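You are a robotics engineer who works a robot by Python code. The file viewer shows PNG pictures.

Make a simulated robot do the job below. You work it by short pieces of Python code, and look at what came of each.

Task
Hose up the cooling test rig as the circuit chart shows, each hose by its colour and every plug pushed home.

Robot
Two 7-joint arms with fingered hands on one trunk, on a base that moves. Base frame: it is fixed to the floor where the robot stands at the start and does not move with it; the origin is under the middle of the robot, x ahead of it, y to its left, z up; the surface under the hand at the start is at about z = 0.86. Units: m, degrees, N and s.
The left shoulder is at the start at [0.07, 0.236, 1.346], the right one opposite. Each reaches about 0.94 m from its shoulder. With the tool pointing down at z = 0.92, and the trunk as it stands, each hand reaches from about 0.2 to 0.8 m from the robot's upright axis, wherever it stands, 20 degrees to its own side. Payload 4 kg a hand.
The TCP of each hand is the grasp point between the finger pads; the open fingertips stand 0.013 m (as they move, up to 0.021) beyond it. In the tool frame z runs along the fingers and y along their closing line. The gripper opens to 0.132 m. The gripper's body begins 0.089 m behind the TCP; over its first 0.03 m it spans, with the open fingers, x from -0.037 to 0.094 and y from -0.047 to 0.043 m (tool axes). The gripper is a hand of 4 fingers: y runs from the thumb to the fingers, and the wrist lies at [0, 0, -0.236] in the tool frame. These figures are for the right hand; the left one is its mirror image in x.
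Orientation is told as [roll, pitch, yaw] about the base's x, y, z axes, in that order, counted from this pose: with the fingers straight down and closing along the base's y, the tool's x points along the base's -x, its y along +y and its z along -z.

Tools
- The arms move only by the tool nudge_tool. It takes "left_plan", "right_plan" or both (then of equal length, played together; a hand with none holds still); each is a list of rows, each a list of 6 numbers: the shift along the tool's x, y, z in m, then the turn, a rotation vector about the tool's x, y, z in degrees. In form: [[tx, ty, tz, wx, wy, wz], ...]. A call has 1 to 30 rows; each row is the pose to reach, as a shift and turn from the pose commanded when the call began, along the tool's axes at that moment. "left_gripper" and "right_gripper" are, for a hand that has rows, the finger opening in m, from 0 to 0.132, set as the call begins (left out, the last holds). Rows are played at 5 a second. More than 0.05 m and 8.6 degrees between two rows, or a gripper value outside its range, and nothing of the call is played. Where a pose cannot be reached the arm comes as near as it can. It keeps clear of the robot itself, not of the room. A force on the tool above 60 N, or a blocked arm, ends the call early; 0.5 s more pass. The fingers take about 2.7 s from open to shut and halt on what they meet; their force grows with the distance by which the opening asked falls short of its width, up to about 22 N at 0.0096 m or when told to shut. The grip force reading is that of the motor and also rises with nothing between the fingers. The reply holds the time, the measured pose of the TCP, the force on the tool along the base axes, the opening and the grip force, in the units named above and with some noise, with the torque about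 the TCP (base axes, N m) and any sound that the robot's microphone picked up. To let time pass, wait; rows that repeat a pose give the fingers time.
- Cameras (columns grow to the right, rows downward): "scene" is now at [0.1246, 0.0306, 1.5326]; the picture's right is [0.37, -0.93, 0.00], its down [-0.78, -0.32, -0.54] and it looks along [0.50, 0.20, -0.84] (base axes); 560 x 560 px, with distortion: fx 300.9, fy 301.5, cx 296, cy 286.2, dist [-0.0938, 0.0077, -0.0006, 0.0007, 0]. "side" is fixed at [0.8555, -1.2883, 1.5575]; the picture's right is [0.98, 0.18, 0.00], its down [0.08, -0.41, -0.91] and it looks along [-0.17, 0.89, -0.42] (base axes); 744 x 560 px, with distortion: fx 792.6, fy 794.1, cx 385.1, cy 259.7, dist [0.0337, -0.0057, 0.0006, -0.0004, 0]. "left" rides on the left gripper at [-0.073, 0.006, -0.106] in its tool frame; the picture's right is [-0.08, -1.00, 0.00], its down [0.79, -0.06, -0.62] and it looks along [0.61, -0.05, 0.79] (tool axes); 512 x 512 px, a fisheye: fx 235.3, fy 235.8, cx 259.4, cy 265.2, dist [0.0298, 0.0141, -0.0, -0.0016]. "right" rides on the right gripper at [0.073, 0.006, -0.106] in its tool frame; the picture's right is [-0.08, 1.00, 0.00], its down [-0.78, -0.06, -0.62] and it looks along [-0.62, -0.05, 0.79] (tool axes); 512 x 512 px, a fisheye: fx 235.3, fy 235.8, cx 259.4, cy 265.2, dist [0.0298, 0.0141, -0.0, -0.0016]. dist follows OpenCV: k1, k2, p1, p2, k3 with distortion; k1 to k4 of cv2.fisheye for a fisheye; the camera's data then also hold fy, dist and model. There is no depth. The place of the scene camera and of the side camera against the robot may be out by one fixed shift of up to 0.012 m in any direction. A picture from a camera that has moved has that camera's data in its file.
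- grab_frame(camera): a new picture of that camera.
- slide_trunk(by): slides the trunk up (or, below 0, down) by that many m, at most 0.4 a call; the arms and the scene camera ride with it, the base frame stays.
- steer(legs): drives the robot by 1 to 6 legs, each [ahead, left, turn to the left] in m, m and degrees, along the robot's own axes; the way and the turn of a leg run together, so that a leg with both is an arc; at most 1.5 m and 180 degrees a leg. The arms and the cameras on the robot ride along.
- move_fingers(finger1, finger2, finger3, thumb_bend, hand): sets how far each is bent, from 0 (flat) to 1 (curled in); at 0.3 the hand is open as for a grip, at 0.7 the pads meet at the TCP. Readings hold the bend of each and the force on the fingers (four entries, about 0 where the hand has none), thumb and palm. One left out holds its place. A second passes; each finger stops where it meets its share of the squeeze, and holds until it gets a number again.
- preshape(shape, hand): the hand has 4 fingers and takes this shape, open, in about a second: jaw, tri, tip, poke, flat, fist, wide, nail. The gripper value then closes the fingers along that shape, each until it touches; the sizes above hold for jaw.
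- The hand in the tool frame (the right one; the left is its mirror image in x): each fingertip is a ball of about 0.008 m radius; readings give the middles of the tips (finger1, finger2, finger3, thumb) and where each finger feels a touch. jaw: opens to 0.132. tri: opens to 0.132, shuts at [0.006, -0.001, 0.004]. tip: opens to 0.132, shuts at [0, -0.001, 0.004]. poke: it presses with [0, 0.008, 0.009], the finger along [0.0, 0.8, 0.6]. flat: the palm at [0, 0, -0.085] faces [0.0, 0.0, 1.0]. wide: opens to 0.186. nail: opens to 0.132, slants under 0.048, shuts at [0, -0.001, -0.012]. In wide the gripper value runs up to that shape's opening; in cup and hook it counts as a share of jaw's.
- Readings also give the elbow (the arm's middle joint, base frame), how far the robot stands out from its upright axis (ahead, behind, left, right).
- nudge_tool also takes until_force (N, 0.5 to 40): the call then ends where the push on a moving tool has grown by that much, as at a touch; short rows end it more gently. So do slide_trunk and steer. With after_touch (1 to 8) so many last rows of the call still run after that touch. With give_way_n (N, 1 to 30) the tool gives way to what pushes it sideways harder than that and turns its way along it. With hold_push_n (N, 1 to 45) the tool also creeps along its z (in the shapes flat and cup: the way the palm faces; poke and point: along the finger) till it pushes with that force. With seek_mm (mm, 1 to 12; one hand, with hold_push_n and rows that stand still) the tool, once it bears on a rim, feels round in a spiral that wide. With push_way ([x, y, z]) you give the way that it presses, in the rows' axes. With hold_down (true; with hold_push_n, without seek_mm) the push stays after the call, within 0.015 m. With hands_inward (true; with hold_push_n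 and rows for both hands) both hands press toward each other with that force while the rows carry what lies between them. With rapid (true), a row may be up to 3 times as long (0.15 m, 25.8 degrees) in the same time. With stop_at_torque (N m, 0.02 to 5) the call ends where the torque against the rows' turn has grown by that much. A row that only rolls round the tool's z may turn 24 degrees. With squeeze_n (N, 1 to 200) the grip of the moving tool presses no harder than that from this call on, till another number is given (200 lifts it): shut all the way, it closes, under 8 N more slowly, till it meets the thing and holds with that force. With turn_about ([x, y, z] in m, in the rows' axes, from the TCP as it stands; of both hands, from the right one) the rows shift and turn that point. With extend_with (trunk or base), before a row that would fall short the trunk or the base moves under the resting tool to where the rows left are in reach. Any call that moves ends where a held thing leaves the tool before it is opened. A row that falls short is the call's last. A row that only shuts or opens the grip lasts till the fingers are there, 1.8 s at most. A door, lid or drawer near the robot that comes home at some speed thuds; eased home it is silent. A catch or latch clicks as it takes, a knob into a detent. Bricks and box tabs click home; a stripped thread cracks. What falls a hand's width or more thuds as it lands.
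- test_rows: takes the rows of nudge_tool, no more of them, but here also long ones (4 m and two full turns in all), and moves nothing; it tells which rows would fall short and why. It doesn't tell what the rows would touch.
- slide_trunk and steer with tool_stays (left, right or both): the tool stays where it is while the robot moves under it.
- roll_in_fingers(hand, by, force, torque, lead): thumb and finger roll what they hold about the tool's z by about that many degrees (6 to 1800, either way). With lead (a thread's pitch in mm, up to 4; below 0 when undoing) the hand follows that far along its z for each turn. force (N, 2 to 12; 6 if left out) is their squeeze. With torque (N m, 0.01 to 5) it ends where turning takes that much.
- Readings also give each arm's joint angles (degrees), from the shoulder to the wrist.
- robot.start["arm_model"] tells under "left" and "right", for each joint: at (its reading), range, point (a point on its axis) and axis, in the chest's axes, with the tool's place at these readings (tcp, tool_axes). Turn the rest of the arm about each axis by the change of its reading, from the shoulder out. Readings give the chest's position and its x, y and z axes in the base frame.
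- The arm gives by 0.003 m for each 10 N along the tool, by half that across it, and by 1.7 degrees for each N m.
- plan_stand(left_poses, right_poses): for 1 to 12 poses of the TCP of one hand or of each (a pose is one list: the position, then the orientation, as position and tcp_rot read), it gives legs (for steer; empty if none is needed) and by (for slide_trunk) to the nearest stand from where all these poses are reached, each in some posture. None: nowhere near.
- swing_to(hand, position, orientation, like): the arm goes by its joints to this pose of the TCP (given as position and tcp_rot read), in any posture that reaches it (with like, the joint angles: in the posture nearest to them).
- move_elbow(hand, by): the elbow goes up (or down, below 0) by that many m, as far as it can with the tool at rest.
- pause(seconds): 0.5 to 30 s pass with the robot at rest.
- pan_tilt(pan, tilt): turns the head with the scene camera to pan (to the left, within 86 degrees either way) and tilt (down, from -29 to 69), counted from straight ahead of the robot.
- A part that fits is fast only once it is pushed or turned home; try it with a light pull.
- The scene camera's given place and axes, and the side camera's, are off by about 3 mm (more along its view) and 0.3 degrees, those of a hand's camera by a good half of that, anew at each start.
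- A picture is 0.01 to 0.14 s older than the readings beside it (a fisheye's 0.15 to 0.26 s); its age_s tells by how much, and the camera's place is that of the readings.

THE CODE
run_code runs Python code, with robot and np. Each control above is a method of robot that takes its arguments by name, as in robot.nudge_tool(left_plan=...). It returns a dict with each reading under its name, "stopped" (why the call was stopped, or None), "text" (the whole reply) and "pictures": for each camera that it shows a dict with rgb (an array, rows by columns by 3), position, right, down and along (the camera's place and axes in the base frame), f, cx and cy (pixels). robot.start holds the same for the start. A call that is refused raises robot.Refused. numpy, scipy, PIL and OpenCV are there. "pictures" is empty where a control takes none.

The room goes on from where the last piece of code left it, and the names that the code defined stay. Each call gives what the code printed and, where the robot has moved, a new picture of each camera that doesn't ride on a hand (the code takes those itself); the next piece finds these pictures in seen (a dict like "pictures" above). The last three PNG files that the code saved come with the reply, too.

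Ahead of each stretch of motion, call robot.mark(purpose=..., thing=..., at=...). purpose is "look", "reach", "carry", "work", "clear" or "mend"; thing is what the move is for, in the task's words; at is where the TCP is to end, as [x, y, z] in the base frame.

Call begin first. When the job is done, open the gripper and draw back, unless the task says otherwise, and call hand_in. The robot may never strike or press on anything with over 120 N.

Request:
begin()

```text
The code runs in /workdir/runs/start0.
time_s: 0.0
left_position: [0.4085, 0.4269, 1.1652]
left_tcp_rot: [-0.1, 0.1, -0.1]
left_wrist_force: [0.8, 0.1, -0.4]
left_moment: [-0.01, -0.02, 0.0]
left_grip_width: 0.1318
left_gripper_force: 0.0
left_shape: jaw
left_bend: [0.3, 0.3, 0.3, 0.3]
left_finger forces: [0.1, 0.0, 0.0, 0.0, 0.0, 0.1]
left_fingertips: [[-0.0229, 0.0742, 0.0053], [0.0002, 0.0736, 0.0047], [0.0236, 0.0743, 0.0049], [-0.0003, -0.0757, 0.0035]]
left_joint angles: [-10.2, 123.5, 12.2, 120.0, -72.0, 27.9, -138.7]
left_elbow: [0.1367, 0.5244, 1.5362]
right_position: [0.3347, -0.028, 1.215]
right_tcp_rot: [0.0, 0.1, 0.0]
right_wrist_force: [0.8, -0.5, -0.3]
right_moment: [0.01, -0.04, -0.01]
right_grip_width: 0.1318
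right_gripper_force: 0.1
right_shape: jaw
right_bend: [0.3, 0.3, 0.3, 0.3]
right_finger forces: [0.0, 0.0, 0.1, 0.1, 0.0, 0.1]
right_fingertips: [[0.0226, 0.0745, 0.0049], [0.0003, 0.0742, 0.0047], [-0.0229, 0.0749, 0.0044], [0.0005, -0.0753, 0.0043]]
right_joint angles: [121.8, 19.3, -83.6, 127.7, -83.6, 33.7, 112.1]
right_elbow: [0.3544, -0.323, 1.5287]
trunk travel left (down, up): [-0.825, 0.115]
robot x, y, heading: [0.0007, 0.001, -0.1]
stands out: [0.509, 0.288, 0.609, 0.387]
chest position: [0.0045, 0.0032, 1.3443]
chest axes: [[1.0, 0.0, -0.0027], [0.0, 1.0, -0.0014], [0.0027, 0.0014, 1.0]]
head pan, tilt: [22.0, 57.3]
at 0 s; pictures: scene, side
```

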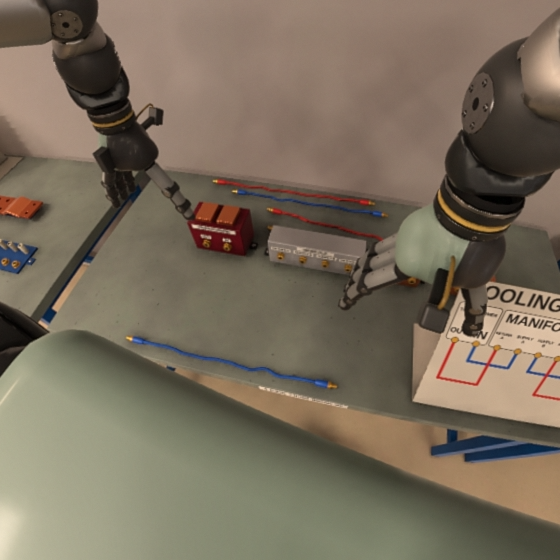

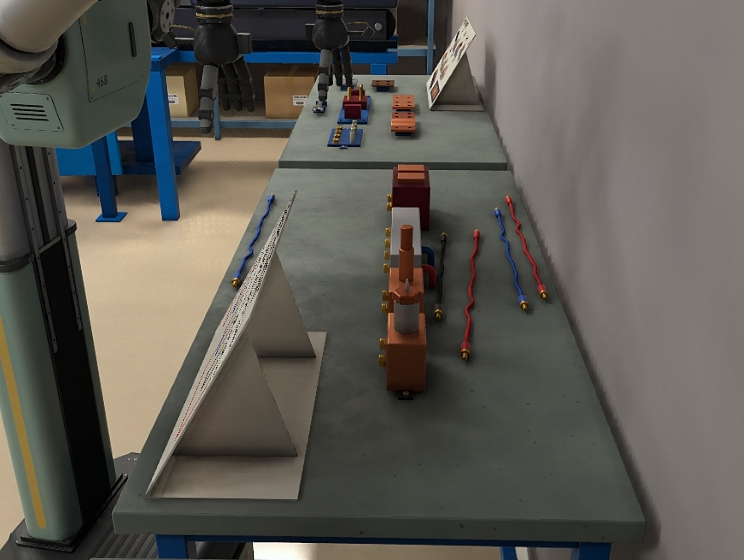

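```python
import cv2, json
from PIL import Image
print(robot.start.keys())
print(robot.start['arm_model'])
P={}
for c in ['scene','side','left','right']:
    r=robot.grab_frame(camera=c)
    print(r.keys())
    p=r['pictures'][c]; P[c]=p
    print(c,{k:v for k,v in p.items() if k!='rgb'})
def save(p,name,s=2,box=None):
    im=p['rgb'] if isinstance(p,dict) else p
    if box: im=im[box[1]:box[3],box[0]:box[2]]
    im=cv2.resize(im,None,fx=s,fy=s,interpolation=cv2.INTER_CUBIC)
    Image.fromarray(im).save(name)
save(P['scene'],'a.png');save(P['left'],'b.png');save(P['right'],'c.png')
```

```text
dict_keys(['stopped', 'text', 'time_s', 'left_position', 'left_tcp_rot', 'left_wrist_force', 'left_moment', 'left_grip_width', 'left_gripper_force', 'left_shape', 'left_bend', 'left_finger forces', 'left_fingertips', 'left_joint angles', 'left_elbow', 'right_position', 'right_tcp_rot', 'right_wrist_force', 'right_moment', 'right_grip_width', 'right_gripper_force', 'right_shape', 'right_bend', 'right_finger forces', 'right_fingertips', 'right_joint angles', 'right_elbow', 'trunk travel left (down, up)', 'robot x, y, heading', 'stands out', 'chest position', 'chest axes', 'head pan, tilt', 'pictures', 'arm_model'])
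{'left': {'at': [-10.23, 123.47, 12.19, 120.02, -72.0, 27.94, -138.74], 'range': [[-66.0, 170.0], [-23.0, 147.0], [-147.0, 147.0], [2.0, 144.0], [-84.0, 84.0], [-115.0, 115.0], [-172.0, 172.0]], 'point': [[0.0664, 0.1604, 0.0007], [0.0664, 0.2336, 0.0008], [0.0764, 0.3205, 0.0575], [0.1311, 0.5195, 0.1899], [0.3767, 0.3952, 0.1289], [0.4013, 0.423, 0.0598], [0.4015, 0.4231, 0.0048]], 'axis': [[0.0, -1.0, -0.0014], [0.9846, 0.0002, -0.175], [-0.0965, -0.8335, -0.5441], [0.0652, 0.5402, -0.839], [-0.5805, -0.6634, -0.4722], [-0.7518, 0.6594, -0.0022], [-0.0044, -0.0017, 1.0]], 'slides': [False, False, False, False, False, False, False], 'tcp': [0.4023, 0.4234, -0.1766], 'tool_axes': [[-1.0, 0.0, -0.0044], [0.0, 1.0, 0.0017], [0.0044, 0.0017, -1.0]]}, 'right': {'at': [121.76, 19.27, -83.63, 127.69, -83.61, 33.71, 112.13], 'range': [[-66.0, 170.0], [-23.0, 147.0], [-147.0, 147.0], [2.0, 144.0], [-84.0, 84.0], [-115.0, 115.0], [-172.0, 172.0]], 'point': [[0.0664, -0.1641, 0.0002], [0.0664, -0.2374, 0.0001], [0.1499, -0.2718, 0.0521], [0.3516, -0.3228, 0.1817], [0.2872, -0.0485, 0.1735], [0.3279, -0.032, 0.1084], [0.3281, -0.0319, 0.0534]], 'axis': [[0.0, -1.0, -0.0014], [0.5286, 0.0012, -0.8489], [0.8013, -0.3307, 0.4985], [-0.5564, -0.1058, 0.8241], [0.7685, 0.3117, 0.5588], [-0.376, 0.9266, 0.0003], [0.0041, 0.002, -1.0]], 'slides': [False, False, False, False, False, False, False], 'tcp': [0.3288, -0.0315, -0.128], 'tool_axes': [[-1.0, 0.0008, -0.0041], [0.0008, 1.0, 0.002], [0.0041, 0.002, -1.0]]}}
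dict_keys(['stopped', 'text', 'taken', 'pictures'])
scene {'position': array([0.1246, 0.0306, 1.5326]), 'right': array([ 3.742e-01, -9.273e-01,  3.000e-04]), 'down': array([-0.7821, -0.3158, -0.5371]), 'along': array([ 0.4982,  0.2008, -0.8435]), 'f': 300.9, 'cx': 296.0, 'cy': 286.2, 'fy': 301.5, 'dist': array([-0.0938,  0.0077, -0.0006,  0.0007,  0.    ]), 'model': 'radial', 'age_s': 0.095}
dict_keys(['stopped', 'text', 'taken', 'pictures'])
side {'position': array([ 0.8555, -1.2883,  1.5575]), 'right': array([0.9828, 0.1848, 0.    ]), 'down': array([ 0.0772, -0.4105, -0.9086]), 'along': array([-0.1679,  0.8929, -0.4177]), 'f': 792.6, 'cx': 385.1, 'cy': 259.7, 'fy': 794.1, 'dist': array([ 0.0337, -0.0057,  0.0006, -0.0004,  0.    ]), 'model': 'radial', 'age_s': 0.105}
dict_keys(['stopped', 'text', 'taken', 'pictures'])
left {'position': array([0.4814, 0.4326, 1.2718]), 'right': array([ 7.78e-02, -9.97e-01,  9.00e-04]), 'down': array([-0.7841, -0.0605,  0.6177]), 'along': array([-0.6157, -0.0487, -0.7864]), 'f': 235.3, 'cx': 259.4, 'cy': 265.2, 'fy': 235.8, 'dist': array([ 0.0298,  0.0141, -0.    , -0.0016]), 'model': 'fisheye', 'age_s': 0.212}
dict_keys(['stopped', 'text', 'taken', 'pictures'])
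right {'position': array([ 0.2615, -0.0233,  1.324 ]), 'right': array([ 0.0775,  0.997 , -0.    ]), 'down': array([ 0.7857, -0.0611,  0.6155]), 'along': array([ 0.6137, -0.0478, -0.7881]), 'f': 235.3, 'cx': 259.4, 'cy': 265.2, 'fy': 235.8, 'dist': array([ 0.0298,  0.0141, -0.    , -0.0016]), 'model': 'fisheye', 'age_s': 0.228}
at 0 s; pictures: a.png, b.png, c.png
```

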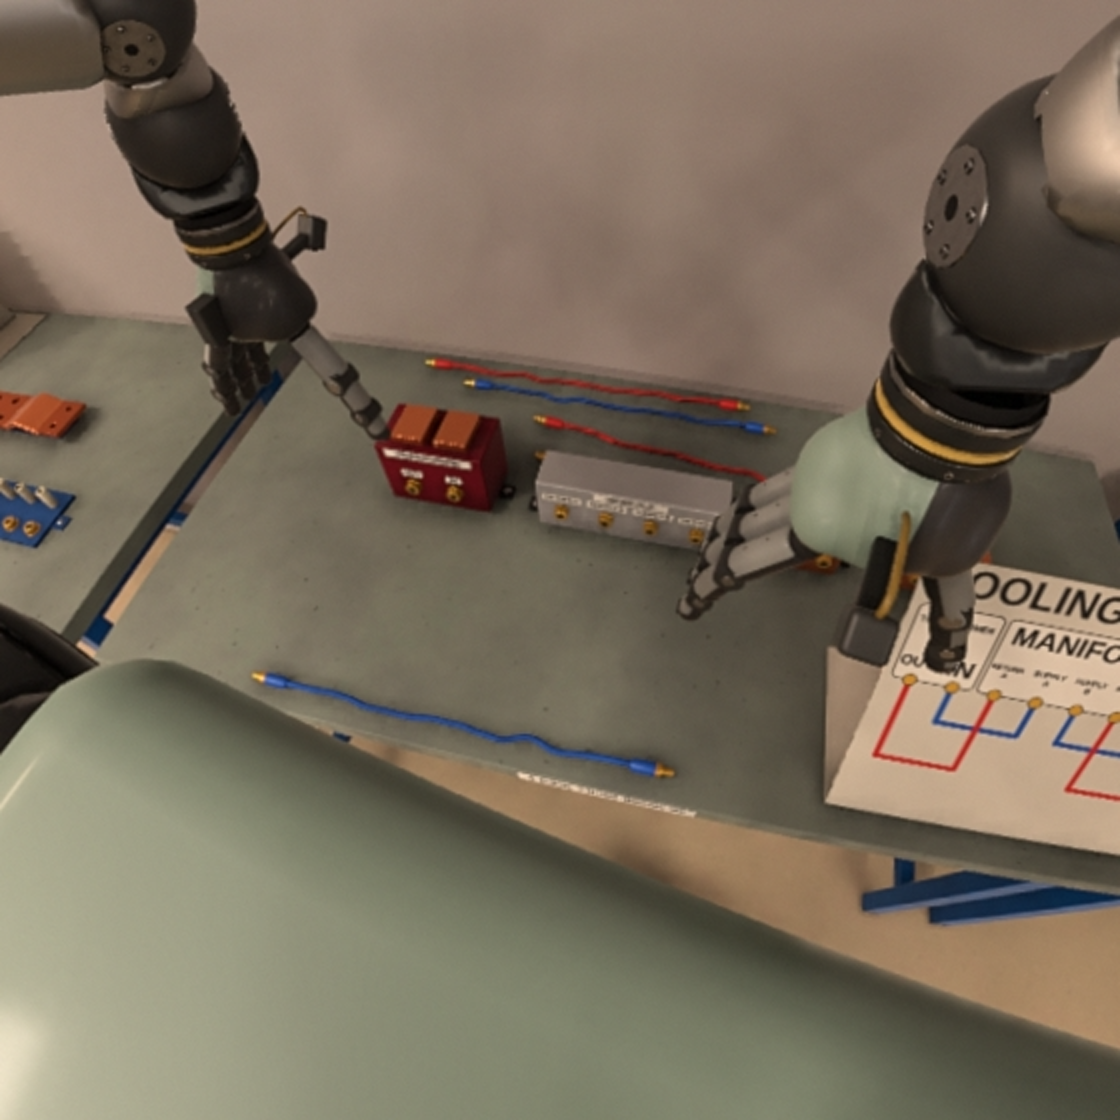

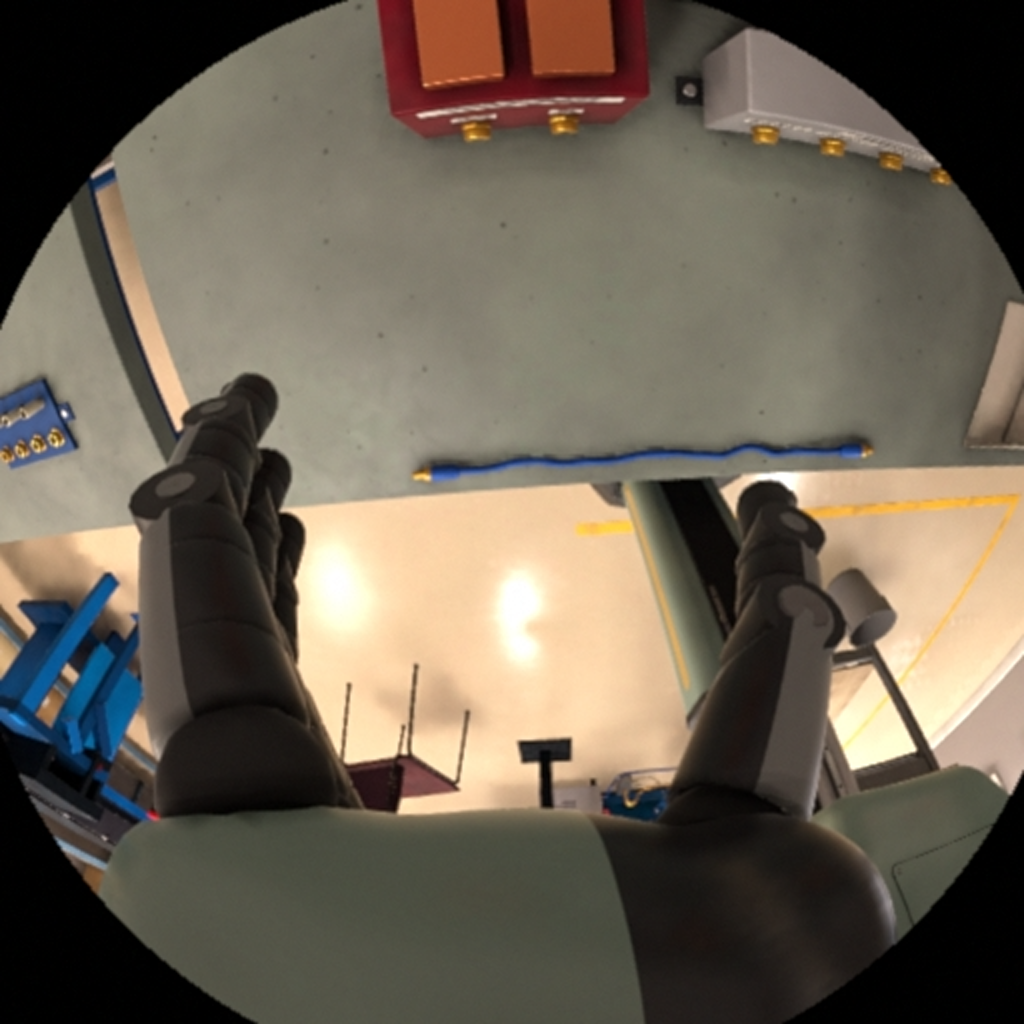

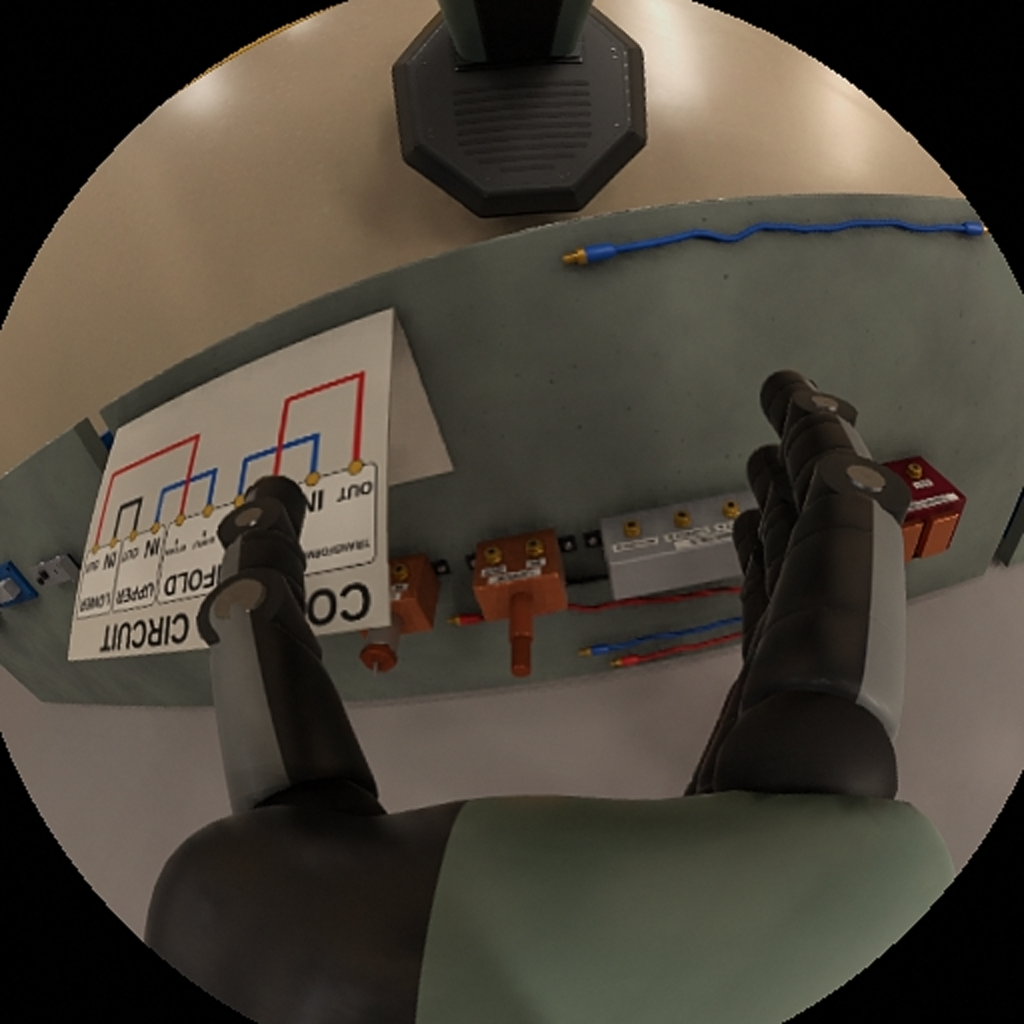

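```python
def avg(c,n=6):
    ims=[robot.grab_frame(camera=c)['pictures'][c] for i in range(n)]
    p=dict(ims[-1]); p['rgb']=np.mean([i['rgb'].astype(float) for i in ims],0).round().astype(np.uint8); return p
P={c:avg(c) for c in P}
im=P['right']['rgb'][130:350,20:300][::-1,::-1]
save(im,'a.png',5)
save(P['scene'],'b.png',5,(170,160,420,310))
save(P['side'],'c.png',4,(340,140,580,420))
```

```text
at 0 s; pictures: a.png, b.png, c.png
```

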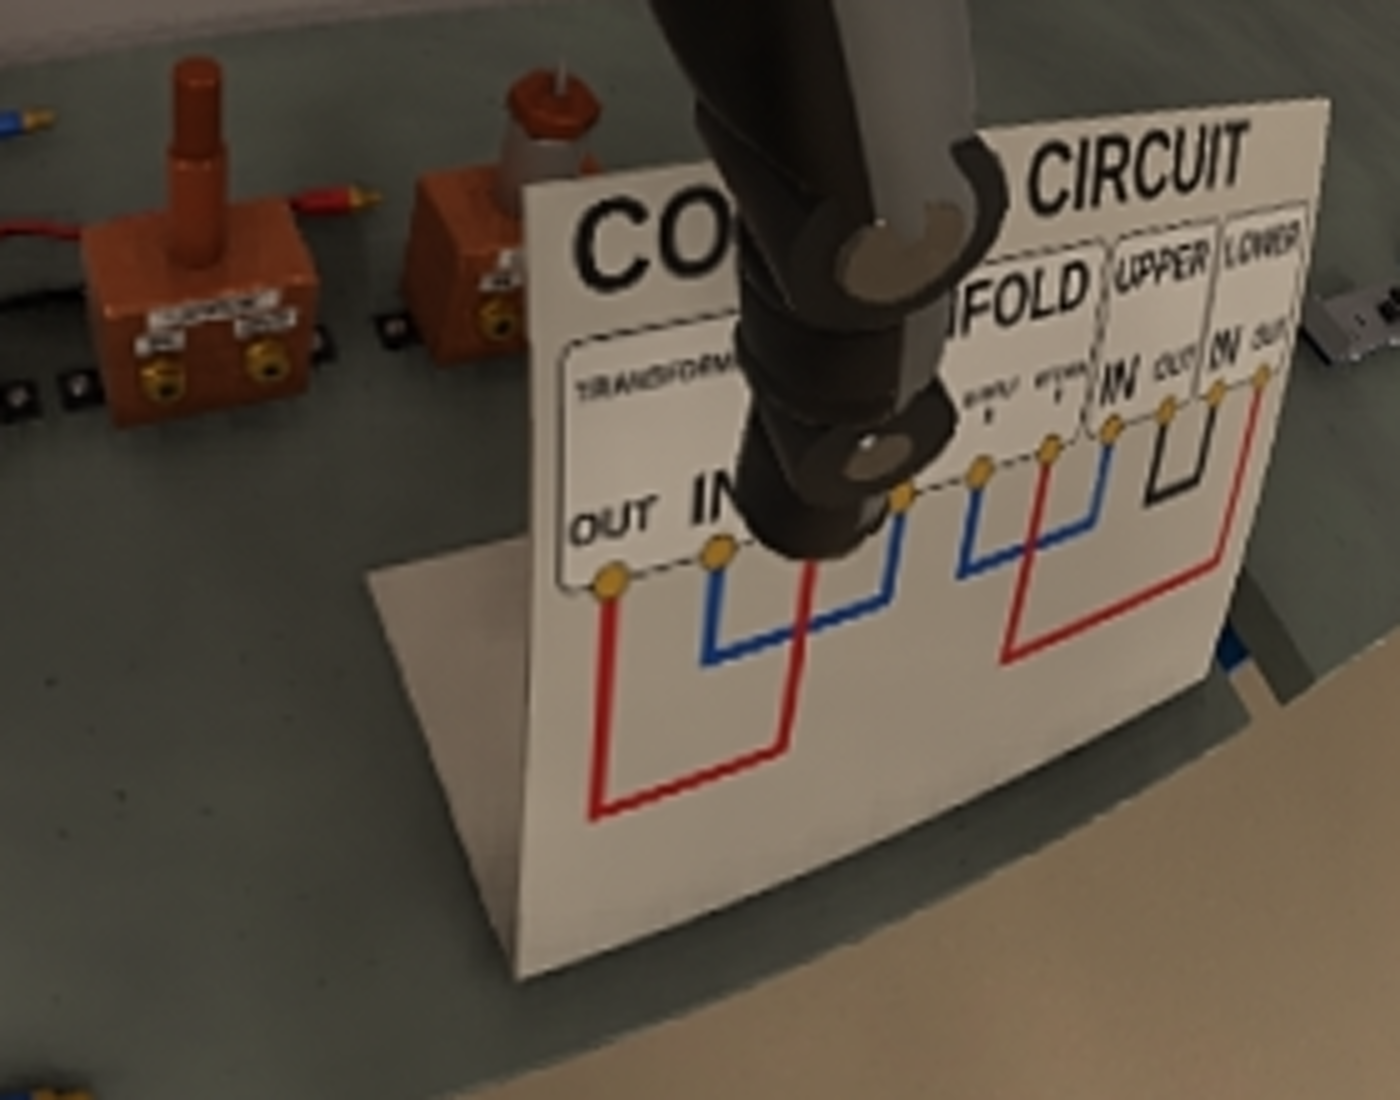

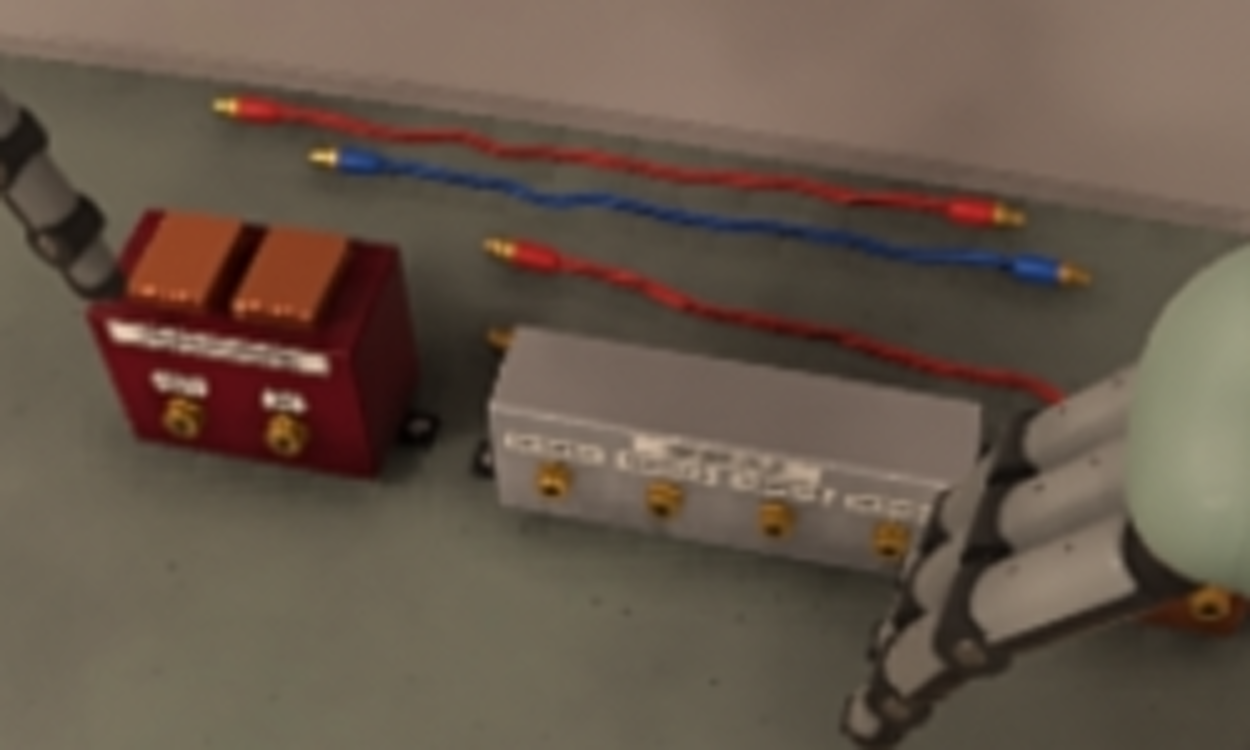

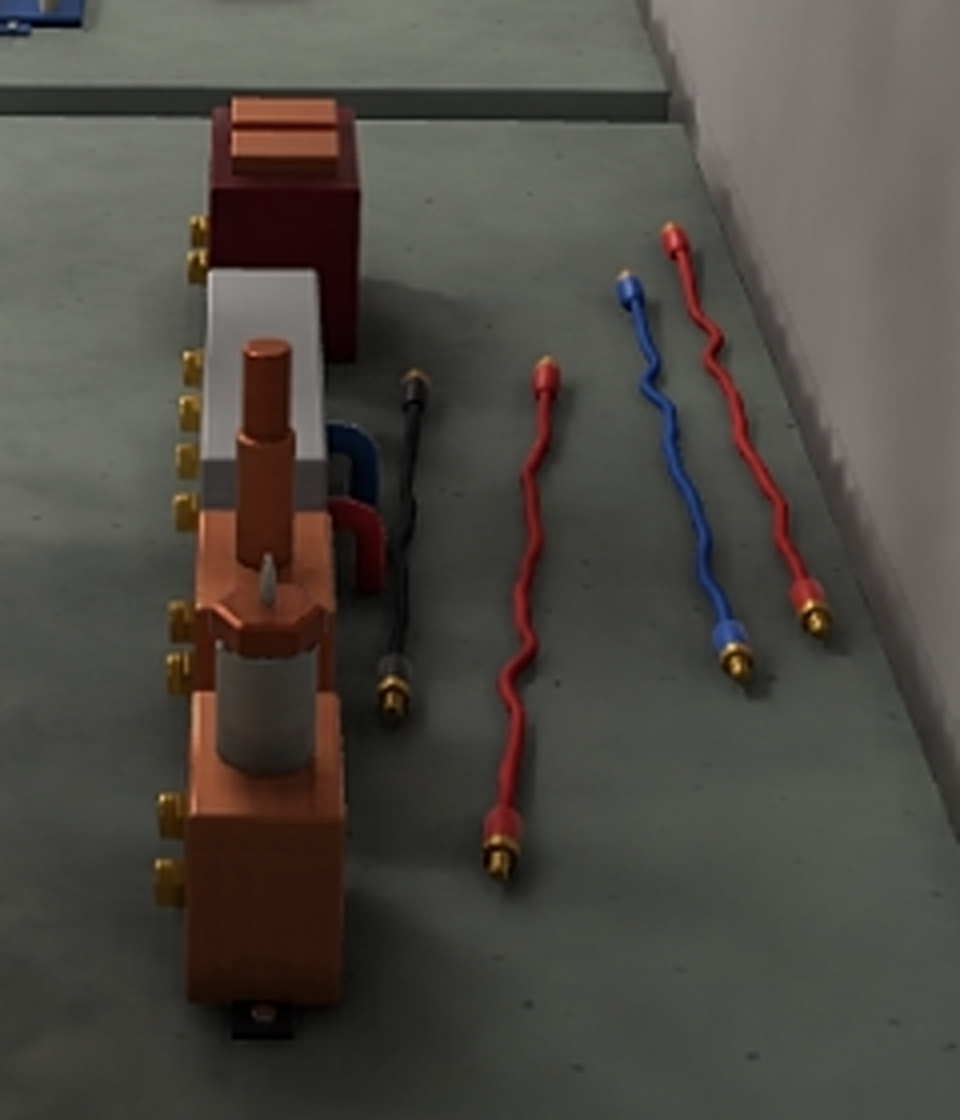

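```python
from scipy.spatial.transform import Rotation as Rot
from scipy.optimize import least_squares
np.set_printoptions(precision=4,suppress=True,linewidth=150)
def KD(p):
    return np.array([[p['f'],0,p['cx']],[0,p['fy'],p['cy']],[0,0,1.]]),np.array(p['dist'],float)
def Rc(p): return np.array([p['right'],p['down'],p['along']],float).T
def ray(p,uv):
    K,D=KD(p); uv=np.array(uv,float).reshape(1,1,2)
    if p['model']=='fisheye':
        m=np.array([(uv[0,0,0]-K[0,2])/K[0,0],(uv[0,0,1]-K[1,2])/K[1,1]]); td=np.linalg.norm(m); t=td
        for i in range(30): t=td/(1+D[0]*t**2+D[1]*t**4+D[2]*t**6+D[3]*t**8)
        v=np.r_[m/max(td,1e-9)*np.sin(t),np.cos(t)]
    else:
        x=cv2.undistortPointsIter(uv,K,D,None,None,(3,100,1e-9))[0,0]; v=np.r_[x,1]
    v=Rc(p)@v; return v/np.linalg.norm(v)
def proj(p,X):
    K,D=KD(p); X=np.atleast_2d(np.array(X,float)); c=(X-p['position'])@Rc(p)
    if p['model']=='fisheye':
        r=np.hypot(c[:,0],c[:,1]); t=np.arctan2(r,c[:,2]); td=t*(1+D[0]*t**2+D[1]*t**4+D[2]*t**6+D[3]*t**8)
        m=c[:,:2]*(td/np.maximum(r,1e-12))[:,None]
        o=m*[K[0,0],K[1,1]]+[K[0,2],K[1,2]]
    else:
        o=cv2.projectPoints(c,np.zeros(3),np.zeros(3),K,D)[0][:,0]
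    return o if len(o)>1 else o[0]
def onz(p,uv,z,ax=2):
    v=ray(p,uv); return p['position']+v*(z-p['position'][ax])/v[ax]
def tri(obs):
    A=np.zeros((3,3));b=np.zeros(3)
    for p,uv in obs:
        v=ray(p,uv);M=np.eye(3)-np.outer(v,v);A+=M;b+=M@p['position']
    X=np.linalg.solve(A,b)
    return X,[np.round(proj(p,X)-uv,1) for p,uv in obs]
def un(uv,s,box=(0,0)): return (np.array(uv,float)+.5)/s-.5+np.array(box[:2])
S=lambda u,v:(P['scene'],un((u,v),5,(170,160)))
D_=lambda u,v:(P['side'],un((u,v),4,(340,140)))
L=lambda u,v:(P['left'],un((u,v),2))
R_=lambda u,v:(P['right'],un((u,v),2))
print('T out',tri([S(181,421),D_(191,231),L(477,138)]))
print('T in',tri([S(284,438),D_(189,267),L(565,130),R_(914,468)]))
print('M1',tri([S(551,485),D_(183,369),L(763,140)]))
print('M2',tri([S(661,503),D_(180,413),L(831,152),R_(731,509)]))
print('M3',tri([S(774,523),D_(177,461),L(890,166),R_(683,518)]))
print('M4',tri([S(888,543),D_(175,513),R_(632,527)]))
print('U1',tri([S(1210,604),D_(169,622),R_(535,548)]))
print('U2',tri([D_(166,674),R_(492,553)]))
print('L1',tri([D_(159,815),R_(399,570)]))
print('redfar L',tri([S(214,105),D_(668,224)]))
print('redfar R',tri([S(1025,218),D_(819,630),R_(611,664)]))
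print('bluefar L',tri([S(308,156),D_(625,271)]))
print('bluefar R',tri([S(1090,279),D_(740,676),R_(579,653)]))
print('redmid L',tri([S(484,245),D_(547,358)]))
print('redmid R',tri([D_(500,873),R_(447,622)]))
print('black L',tri([S(488,338),D_(416,372)]))
print('bluenear L',tri([(P['scene'],un((252,677),2)),L(413,477)]))
print('bluenear R',tri([(P['scene'],un((676,773),2)),L(874,452),R_(562,260)]))
```

```text
T out (array([0.5328, 0.4649, 0.9013]), [array([-0.3, -0.2]), array([0.6, 0.1]), array([0.6, 1. ])])
T in (array([0.5337, 0.4137, 0.9116]), [array([-5.5, -0.9]), array([-2.5, -5.6]), array([-6.1,  6. ]), array([-12.8,   4.4])])
M1 (array([0.5678, 0.2571, 0.9002]), [array([-0.5,  0. ]), array([1.1, 0.1]), array([0.7, 1.2])])
M2 (array([0.5772, 0.1985, 0.9015]), [array([-0.7,  0.1]), array([ 1.1, -0.4]), array([0.2, 1.1]), array([-0.7, -0. ])])
M3 (array([0.5868, 0.1391, 0.9015]), [array([-0.8,  0.2]), array([ 1.1, -0.5]), array([-0.1,  1. ]), array([-1. ,  0.2])])
M4 (array([0.5959, 0.0794, 0.9012]), [array([-0.6,  0.6]), array([ 0.5, -0.5]), array([-0.7,  0.3])])
U1 (array([ 0.6137, -0.0576,  0.9124]), [array([-10.4,  -2.8]), array([-2.5, -0.3]), array([-10.9,   2.5])])
U2 (array([ 0.622 , -0.0839,  0.9003]), [array([0., 0.]), array([-0., -0.])])
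L1 (array([ 0.6417, -0.2035,  0.9007]), [array([-0.2,  0.2]), array([0.1, 0.2])])
redfar L (array([0.8083, 0.6174, 0.8693]), [array([-0. , -0.1]), array([-0.1,  0.2])])
redfar R (array([0.9048, 0.0752, 0.8686]), [array([-0.9, -0.2]), array([ 0. , -0.2]), array([-1.,  0.])])
bluefar L (array([0.7863, 0.531 , 0.8683]), [array([-0. , -0.3]), array([-0.2,  0.3])])
bluefar R (array([0.8692, 0.023 , 0.8674]), [array([-0.5, -0.4]), array([-0.2,  0.1]), array([-0.6, -0.1])])
redmid L (array([0.7513, 0.3842, 0.8686]), [array([-0. , -0.2]), array([-0.2,  0.3])])
redmid R (array([ 0.7776, -0.1705,  0.8691]), [array([-0.1,  0.1]), array([0. , 0.1])])
black L (array([0.6804, 0.3483, 0.8688]), [array([-0.1, -0.5]), array([-0.4,  0.5])])
bluenear L (array([0.2232, 0.5219, 0.8624]), [array([-0.2, -0. ]), array([ 0.1, -0.1])])
bluenear R (array([0.3099, 0.0098, 0.8679]), [array([-1.2,  0.3]), array([-0.1,  0.5]), array([-1.3,  1.5])])
at 0 s; pictures: none, as the robot has not moved
```

```python
save(P['right'],'a.png',12,(270,105,350,150))
save(P['side'],'b.png',2)
save(P['side'],'c.png',12,(420,290,490,370))
print('T in',tri([S(284,438),D_(189,267),L(565,130)]))
print('U1',tri([D_(169,622),R_(535,548)]))
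```

```text
T in (array([0.5431, 0.4047, 0.9017]), [array([-0.2, -0.2]), array([0.8, 0.1]), array([0.4, 1.3])])
U1 (array([ 0.6152, -0.0334,  0.9011]), [array([ 0.9, -0.7]), array([-0.4, -0.8])])
at 0 s; pictures: a.png, b.png, c.png
```

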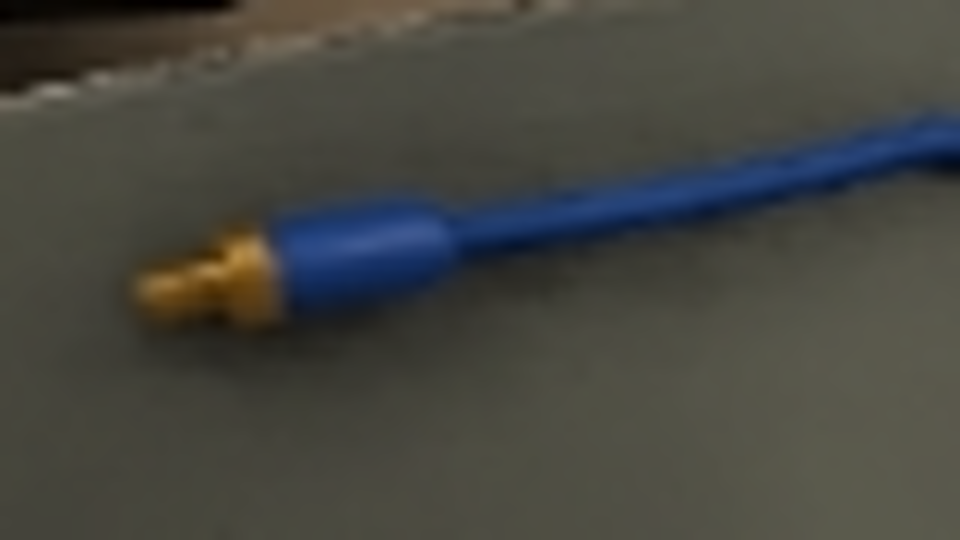

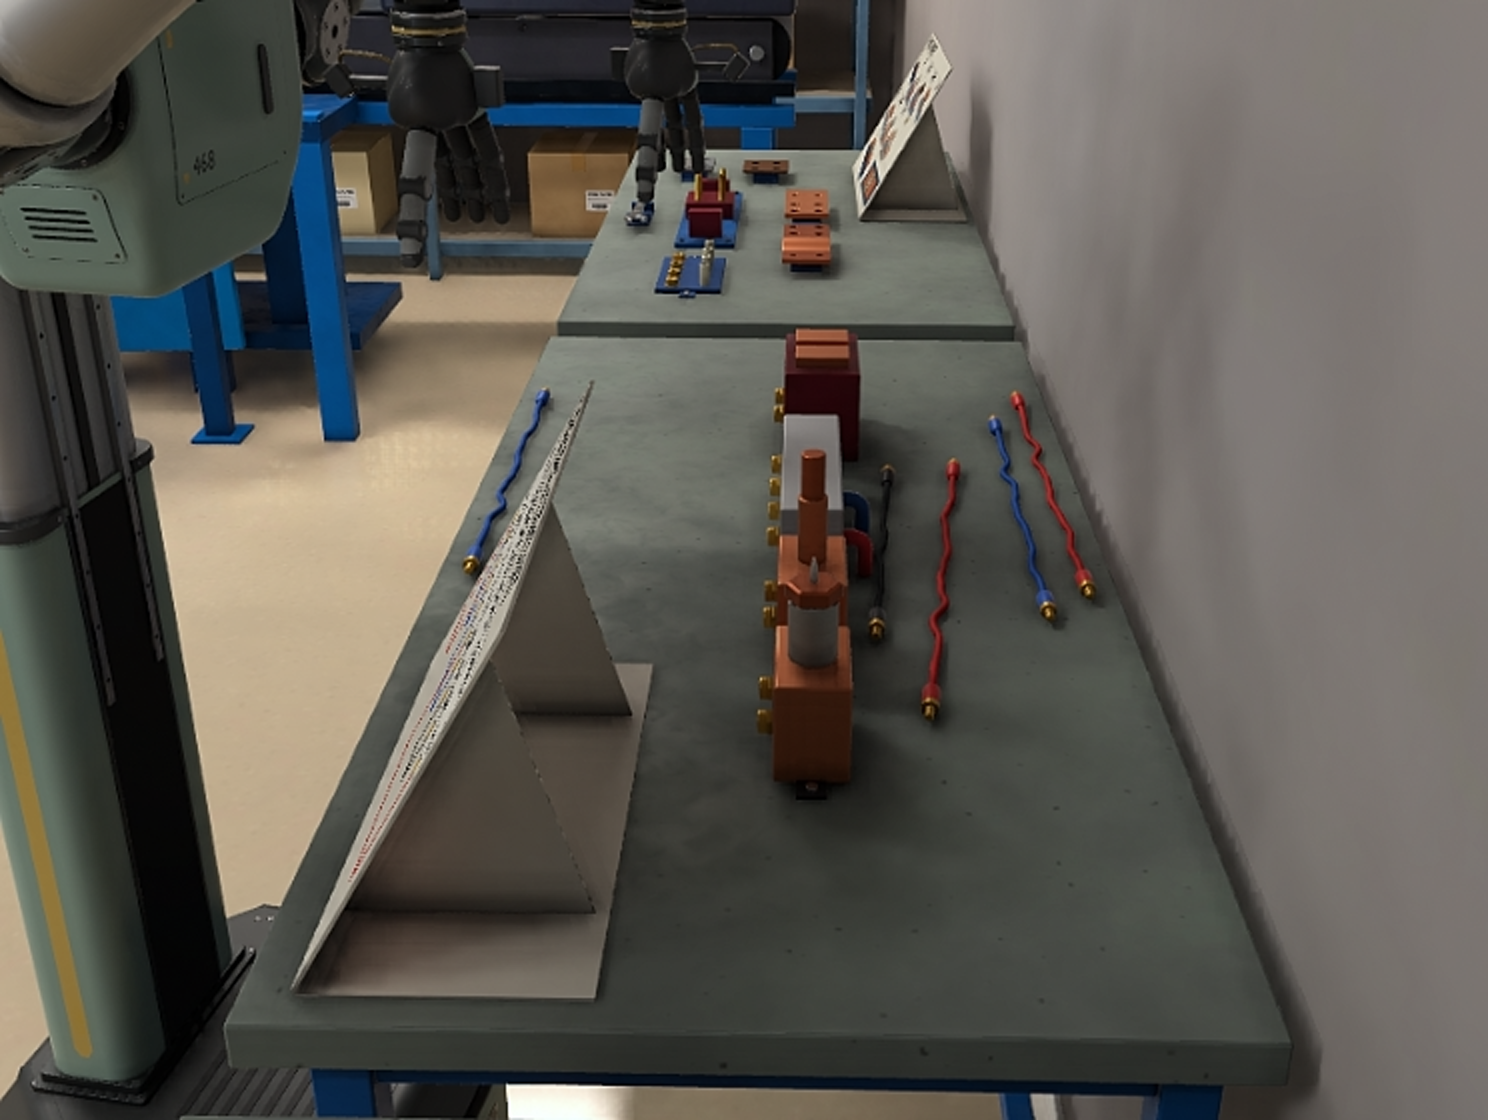

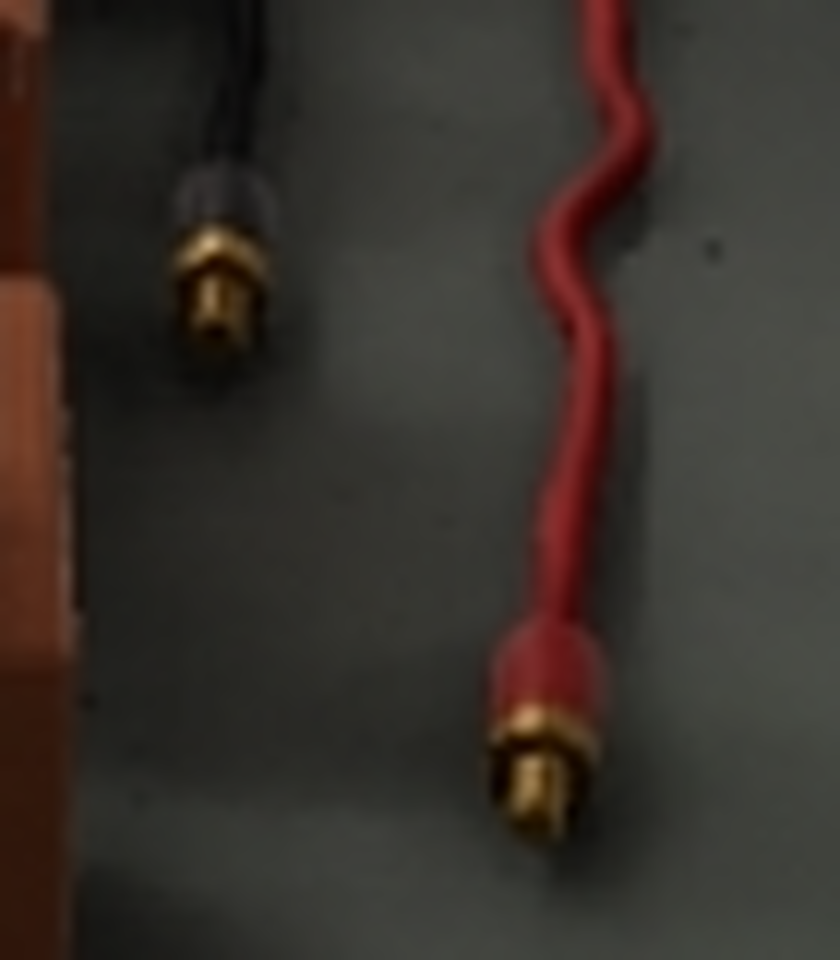

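```python
ANG=9.0
def Rz(a): return Rot.from_euler('z',a,degrees=True).as_matrix()
def toT(X): return Rz(-ANG)@np.array(X,float)
def frT(X): return Rz(ANG)@np.array(X,float)
pr=P['right']
pts={k:onz(pr,un(v,12,(270,105)),0.868) for k,v in dict(tip=(135,297),c0=(222,283),c1=(275,273),s1=(455,243),top=(350,203),bot=(365,308),h0=(600,195),h1=(607,235),n0=(175,267),n1=(182,320)).items()}
for k,v in pts.items(): print(k,toT(v))
D2=lambda u,v:(P['side'],un((u,v),2))
for k,v in dict(tabFR=(226,1022),tabBR=(1288,1040),tabFL=(552,337),tabBL=(1021,342),chartFR=(292,992),chartBR=(596,997),chartBL=(652,665),LOWb0=(774,780),LOWb1=(851,782),Tb1=(858,460),wall=(1320,1070)).items():
    print(k,toT(onz(*D2(*v),0.86)))
print('chart top L',toT(tri([D2(592,381),(P['right'],un((388,627),2))])[0]))
print('chart top R',toT(tri([D2(492,655),(P['right'],un((69,660),2))])[0]))
print('chart bot L',toT(onz(P['right'],un((394,308),2),0.86)),toT(onz(P['right'],un((453,470),2),0.86)))
print('black R',toT(onz(P['side'],un((217,330),12,(420,290)),0.868)))
print('post U',toT(tri([D2(813,453),(P['right'],un((521,672),2))])[0]))
print('post L',toT(tri([D2(814,557),(P['right'],un((377,673),2))])[0]))
print('T top',toT(tri([S(90,312),D_(213,107)])[0]),toT(tri([S(398,245),D_(358,187)])[0]),toT(tri([S(345,237),D_(338,160)])[0]))
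print('M top',toT(tri([S(492,403),D_(209,270)])[0]),toT(tri([S(980,405),D_(326,460)])[0]))
print('U top',toT(tri([D_(199,512),R_(565,573)])[0]))
for n,X in dict(To=[0.5328,0.4649,0.9013],Ti=[0.5431,0.4047,0.9017],M1=[0.5678,0.2571,0.9002],M2=[0.5772,0.1985,0.9015],M3=[0.5868,0.1391,0.9015],M4=[0.5959,0.0794,0.9012],U1=[0.6152,-0.0334,0.9011],U2=[0.622,-0.0839,0.9003],L1=[0.6417,-0.2035,0.9007]).items(): print(n,toT(X))
# robot
print('col', onz(*D2(165,1050),-0.06,1), onz(*D2(228,960),0.06,1), onz(*D2(152,450),0.06,1),onz(*D2(300,150),0.1,1),onz(*D2(160,295),-0.13,1))
print('base',[onz(P['right'],un(v,2),0.2) for v in [(482,215),(578,210),(645,145),(402,160),(393,70)]])
print('colfoot',[onz(P['right'],un(v,2),0.22) for v in [(458,67),(582,60)]])
```

```text
tip [ 0.3045 -0.0357  0.868 ]
c0 [ 0.305  -0.0222  0.868 ]
c1 [ 0.305  -0.0139  0.868 ]
s1 [0.3053 0.0143 0.868 ]
top [ 0.2964 -0.0006  0.868 ]
bot [ 0.313  -0.0013  0.868 ]
h0 [0.3014 0.038  0.868 ]
h1 [0.3078 0.0381 0.868 ]
n0 [ 0.3012 -0.0288  0.868 ]
n1 [ 0.3095 -0.0294  0.868 ]
tabFR [ 0.2829 -0.6445  0.86  ]
tabBR [ 0.9386 -0.6416  0.86  ]
tabFL [0.2753 0.7147 0.86  ]
tabBL [0.9308 0.7115 0.86  ]
chartFR [ 0.3155 -0.617   0.86  ]
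chartBR [ 0.5097 -0.6172  0.86  ]
chartBL [ 0.5043 -0.1971  0.86  ]
LOWb0 [ 0.6162 -0.3718  0.86  ]
LOWb1 [ 0.6759 -0.3728  0.86  ]
Tb1 [0.6952 0.2773 0.86  ]
wall [ 0.951 -0.666  0.86 ]
chart top L [ 0.4646 -0.204   1.1252]
chart top R [ 0.4682 -0.639   1.1206]
chart bot L [ 0.3103 -0.2032  0.86  ] [ 0.5033 -0.2017  0.86  ]
black R [ 0.7018 -0.1508  0.868 ]
post U [ 0.6435 -0.1552  1.0452]
post L [ 0.6438 -0.3221  1.0267]
T top [0.6097 0.4145 0.9663] [0.6929 0.2704 0.9666] [0.6828 0.2957 0.9747]
M top [0.612  0.196  0.9456] [ 0.6712 -0.049   0.9438]
U top [ 0.6143 -0.098   0.9408]
To [0.599  0.3758 0.9013]
Ti [0.5997 0.3148 0.9017]
M1 [0.601  0.1651 0.9002]
M2 [0.6011 0.1058 0.9015]
M3 [0.6013 0.0456 0.9015]
M4 [ 0.601  -0.0148  0.9012]
U1 [ 0.6024 -0.1292  0.9011]
U2 [ 0.6012 -0.1802  0.9003]
L1 [ 0.602  -0.3014  0.9007]
col [-0.0642 -0.06    0.2738] [-0.0484  0.06    0.3022] [-0.0327  0.06    0.9504] [0.1472 0.1    1.2497] [ 0.1246 -0.13    1.1762]
base [array([ 0.2579, -0.105 ,  0.2   ]), array([0.2611, 0.1054, 0.2   ]), array([0.1137, 0.2583, 0.2   ]), array([ 0.1092, -0.2648,  0.2   ]), array([-0.0991, -0.26  ,  0.2   ])]
colfoot [array([-0.0752, -0.1218,  0.22  ]), array([-0.0717,  0.1298,  0.22  ])]
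at 0 s; pictures: none, as the robot has not moved
```

```python
R0=np.diag([-1.,1,-1])
def RfromRPY(r): return Rot.from_euler('xyz',r,degrees=True).as_matrix()@R0
def RPY(R): return Rot.from_matrix(R@R0).as_euler('xyz',degrees=True)
AM=robot.start['arm_model']
def fk(h,q,chest,axes):
    m=AM[h]; R=np.eye(3); t=np.zeros(3); pts=[]
    for i in range(7):
        p=np.array(m['point'][i]); a=np.array(m['axis'][i]); a=a/np.linalg.norm(a)
        pts.append(R@p+t)
        Ri=Rot.from_rotvec(a*np.radians(q[i]-m['at'][i])).as_matrix()
        t=R@(p-Ri@p)+t; R=R@Ri
    C=np.array(axes).T
    pts.append(R@np.array(m['tcp'])+t)
    return np.array(pts)@C.T+chest, C@R@np.array(m['tool_axes']).T
st=robot.start
for h in ['left','right']:
    pts,R=fk(h,st[h+'_joint angles'],np.array(st['chest position']),st['chest axes']); print(pts[-1],st[h+'_position'],RPY(R),pts[3],st[h+'_elbow'])
def Rhand(h,nose_deg,tilt=0,roll=0):
    # nose direction given in bench axes (deg); tilt>0: wrist leans back toward the hose
    a=np.radians(nose_deg+ANG); n=np.array([np.cos(a),np.sin(a),0]); z=np.array([0,0,-1.])
    t=np.radians(tilt); zz=z*np.cos(t)+n*np.sin(t); nn=n*np.cos(t)-z*np.sin(t)
    x=nn if h=='left' else -nn
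    R=np.array([x,np.cross(zz,x),zz]).T
    return Rot.from_rotvec(n*np.radians(roll)).as_matrix()@R
def pose6(pT,R): return [float(x) for x in np.r_[frT(pT),RPY(R)]]
r=robot.plan_stand(left_poses=[pose6([0.30,0.445,0.877],Rhand('left',90)),pose6([0.58,0.315,0.91],Rhand('left',0))],right_poses=[pose6([0.305,0.0,0.877],Rhand('right',-90)),pose6([0.58,0.106,0.91],Rhand('right',0))])
print(r)
r=robot.plan_stand(left_poses=[pose6([0.895,0.448,0.877],Rhand('left',90)),pose6([0.58,0.376,0.91],Rhand('left',0))],right_poses=[pose6([0.905,-0.03,0.877],Rhand('right',-90)),pose6([0.58,0.165,0.91],Rhand('right',0))])
print(r)
r=robot.test_rows(right_plan=[[0,0,0.1,0,0,0]])
print(r)
save(P['side'],'a.png',6,(480,490,700,560))
save(P['side'],'b.png',8,(170,0,400,140))
```

```text
[0.4067 0.4266 1.1664] [0.4085, 0.4269, 1.1652] [ 0.0744 -0.173   0.046 ] [0.136  0.5229 1.5333] [0.1367, 0.5244, 1.5362]
[ 0.3331 -0.0284  1.2158] [0.3347, -0.028, 1.215] [ 0.0801 -0.1373 -0.0127] [ 0.3564 -0.3195  1.5257] [0.3544, -0.323, 1.5287]
{'stopped': None, 'text': 'legs: [[0.15, 0.075, 0.0]]\nby: 0.0', 'legs': [[0.15, 0.075, 0.0]], 'by': 0.0, 'pictures': {}}
{'stopped': None, 'text': 'legs: [[0.225, 0.225, 0.0], [0.0, 0.0, 15.0]]\nby: -0.2', 'legs': [[0.225, 0.225, 0.0], [0.0, 0.0, 15.0]], 'by': -0.2, 'pictures': {}}
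{'stopped': None, 'text': 'every row is in reach\nright fingertips at the last pose, as now bent (base frame): [[0.311, 0.045, 1.111], [0.334, 0.045, 1.111], [0.357, 0.045, 1.111], [0.334, -0.104, 1.112]]', 'every row is in reach': '', 'right fingertips at the last pose, as now bent (base frame)': [[0.311, 0.045, 1.111], [0.334, 0.045, 1.111], [0.357, 0.045, 1.111], [0.334, -0.104, 1.112]], 'pictures': {}}
at 0 s; pictures: scene, side, a.png, b.png
```

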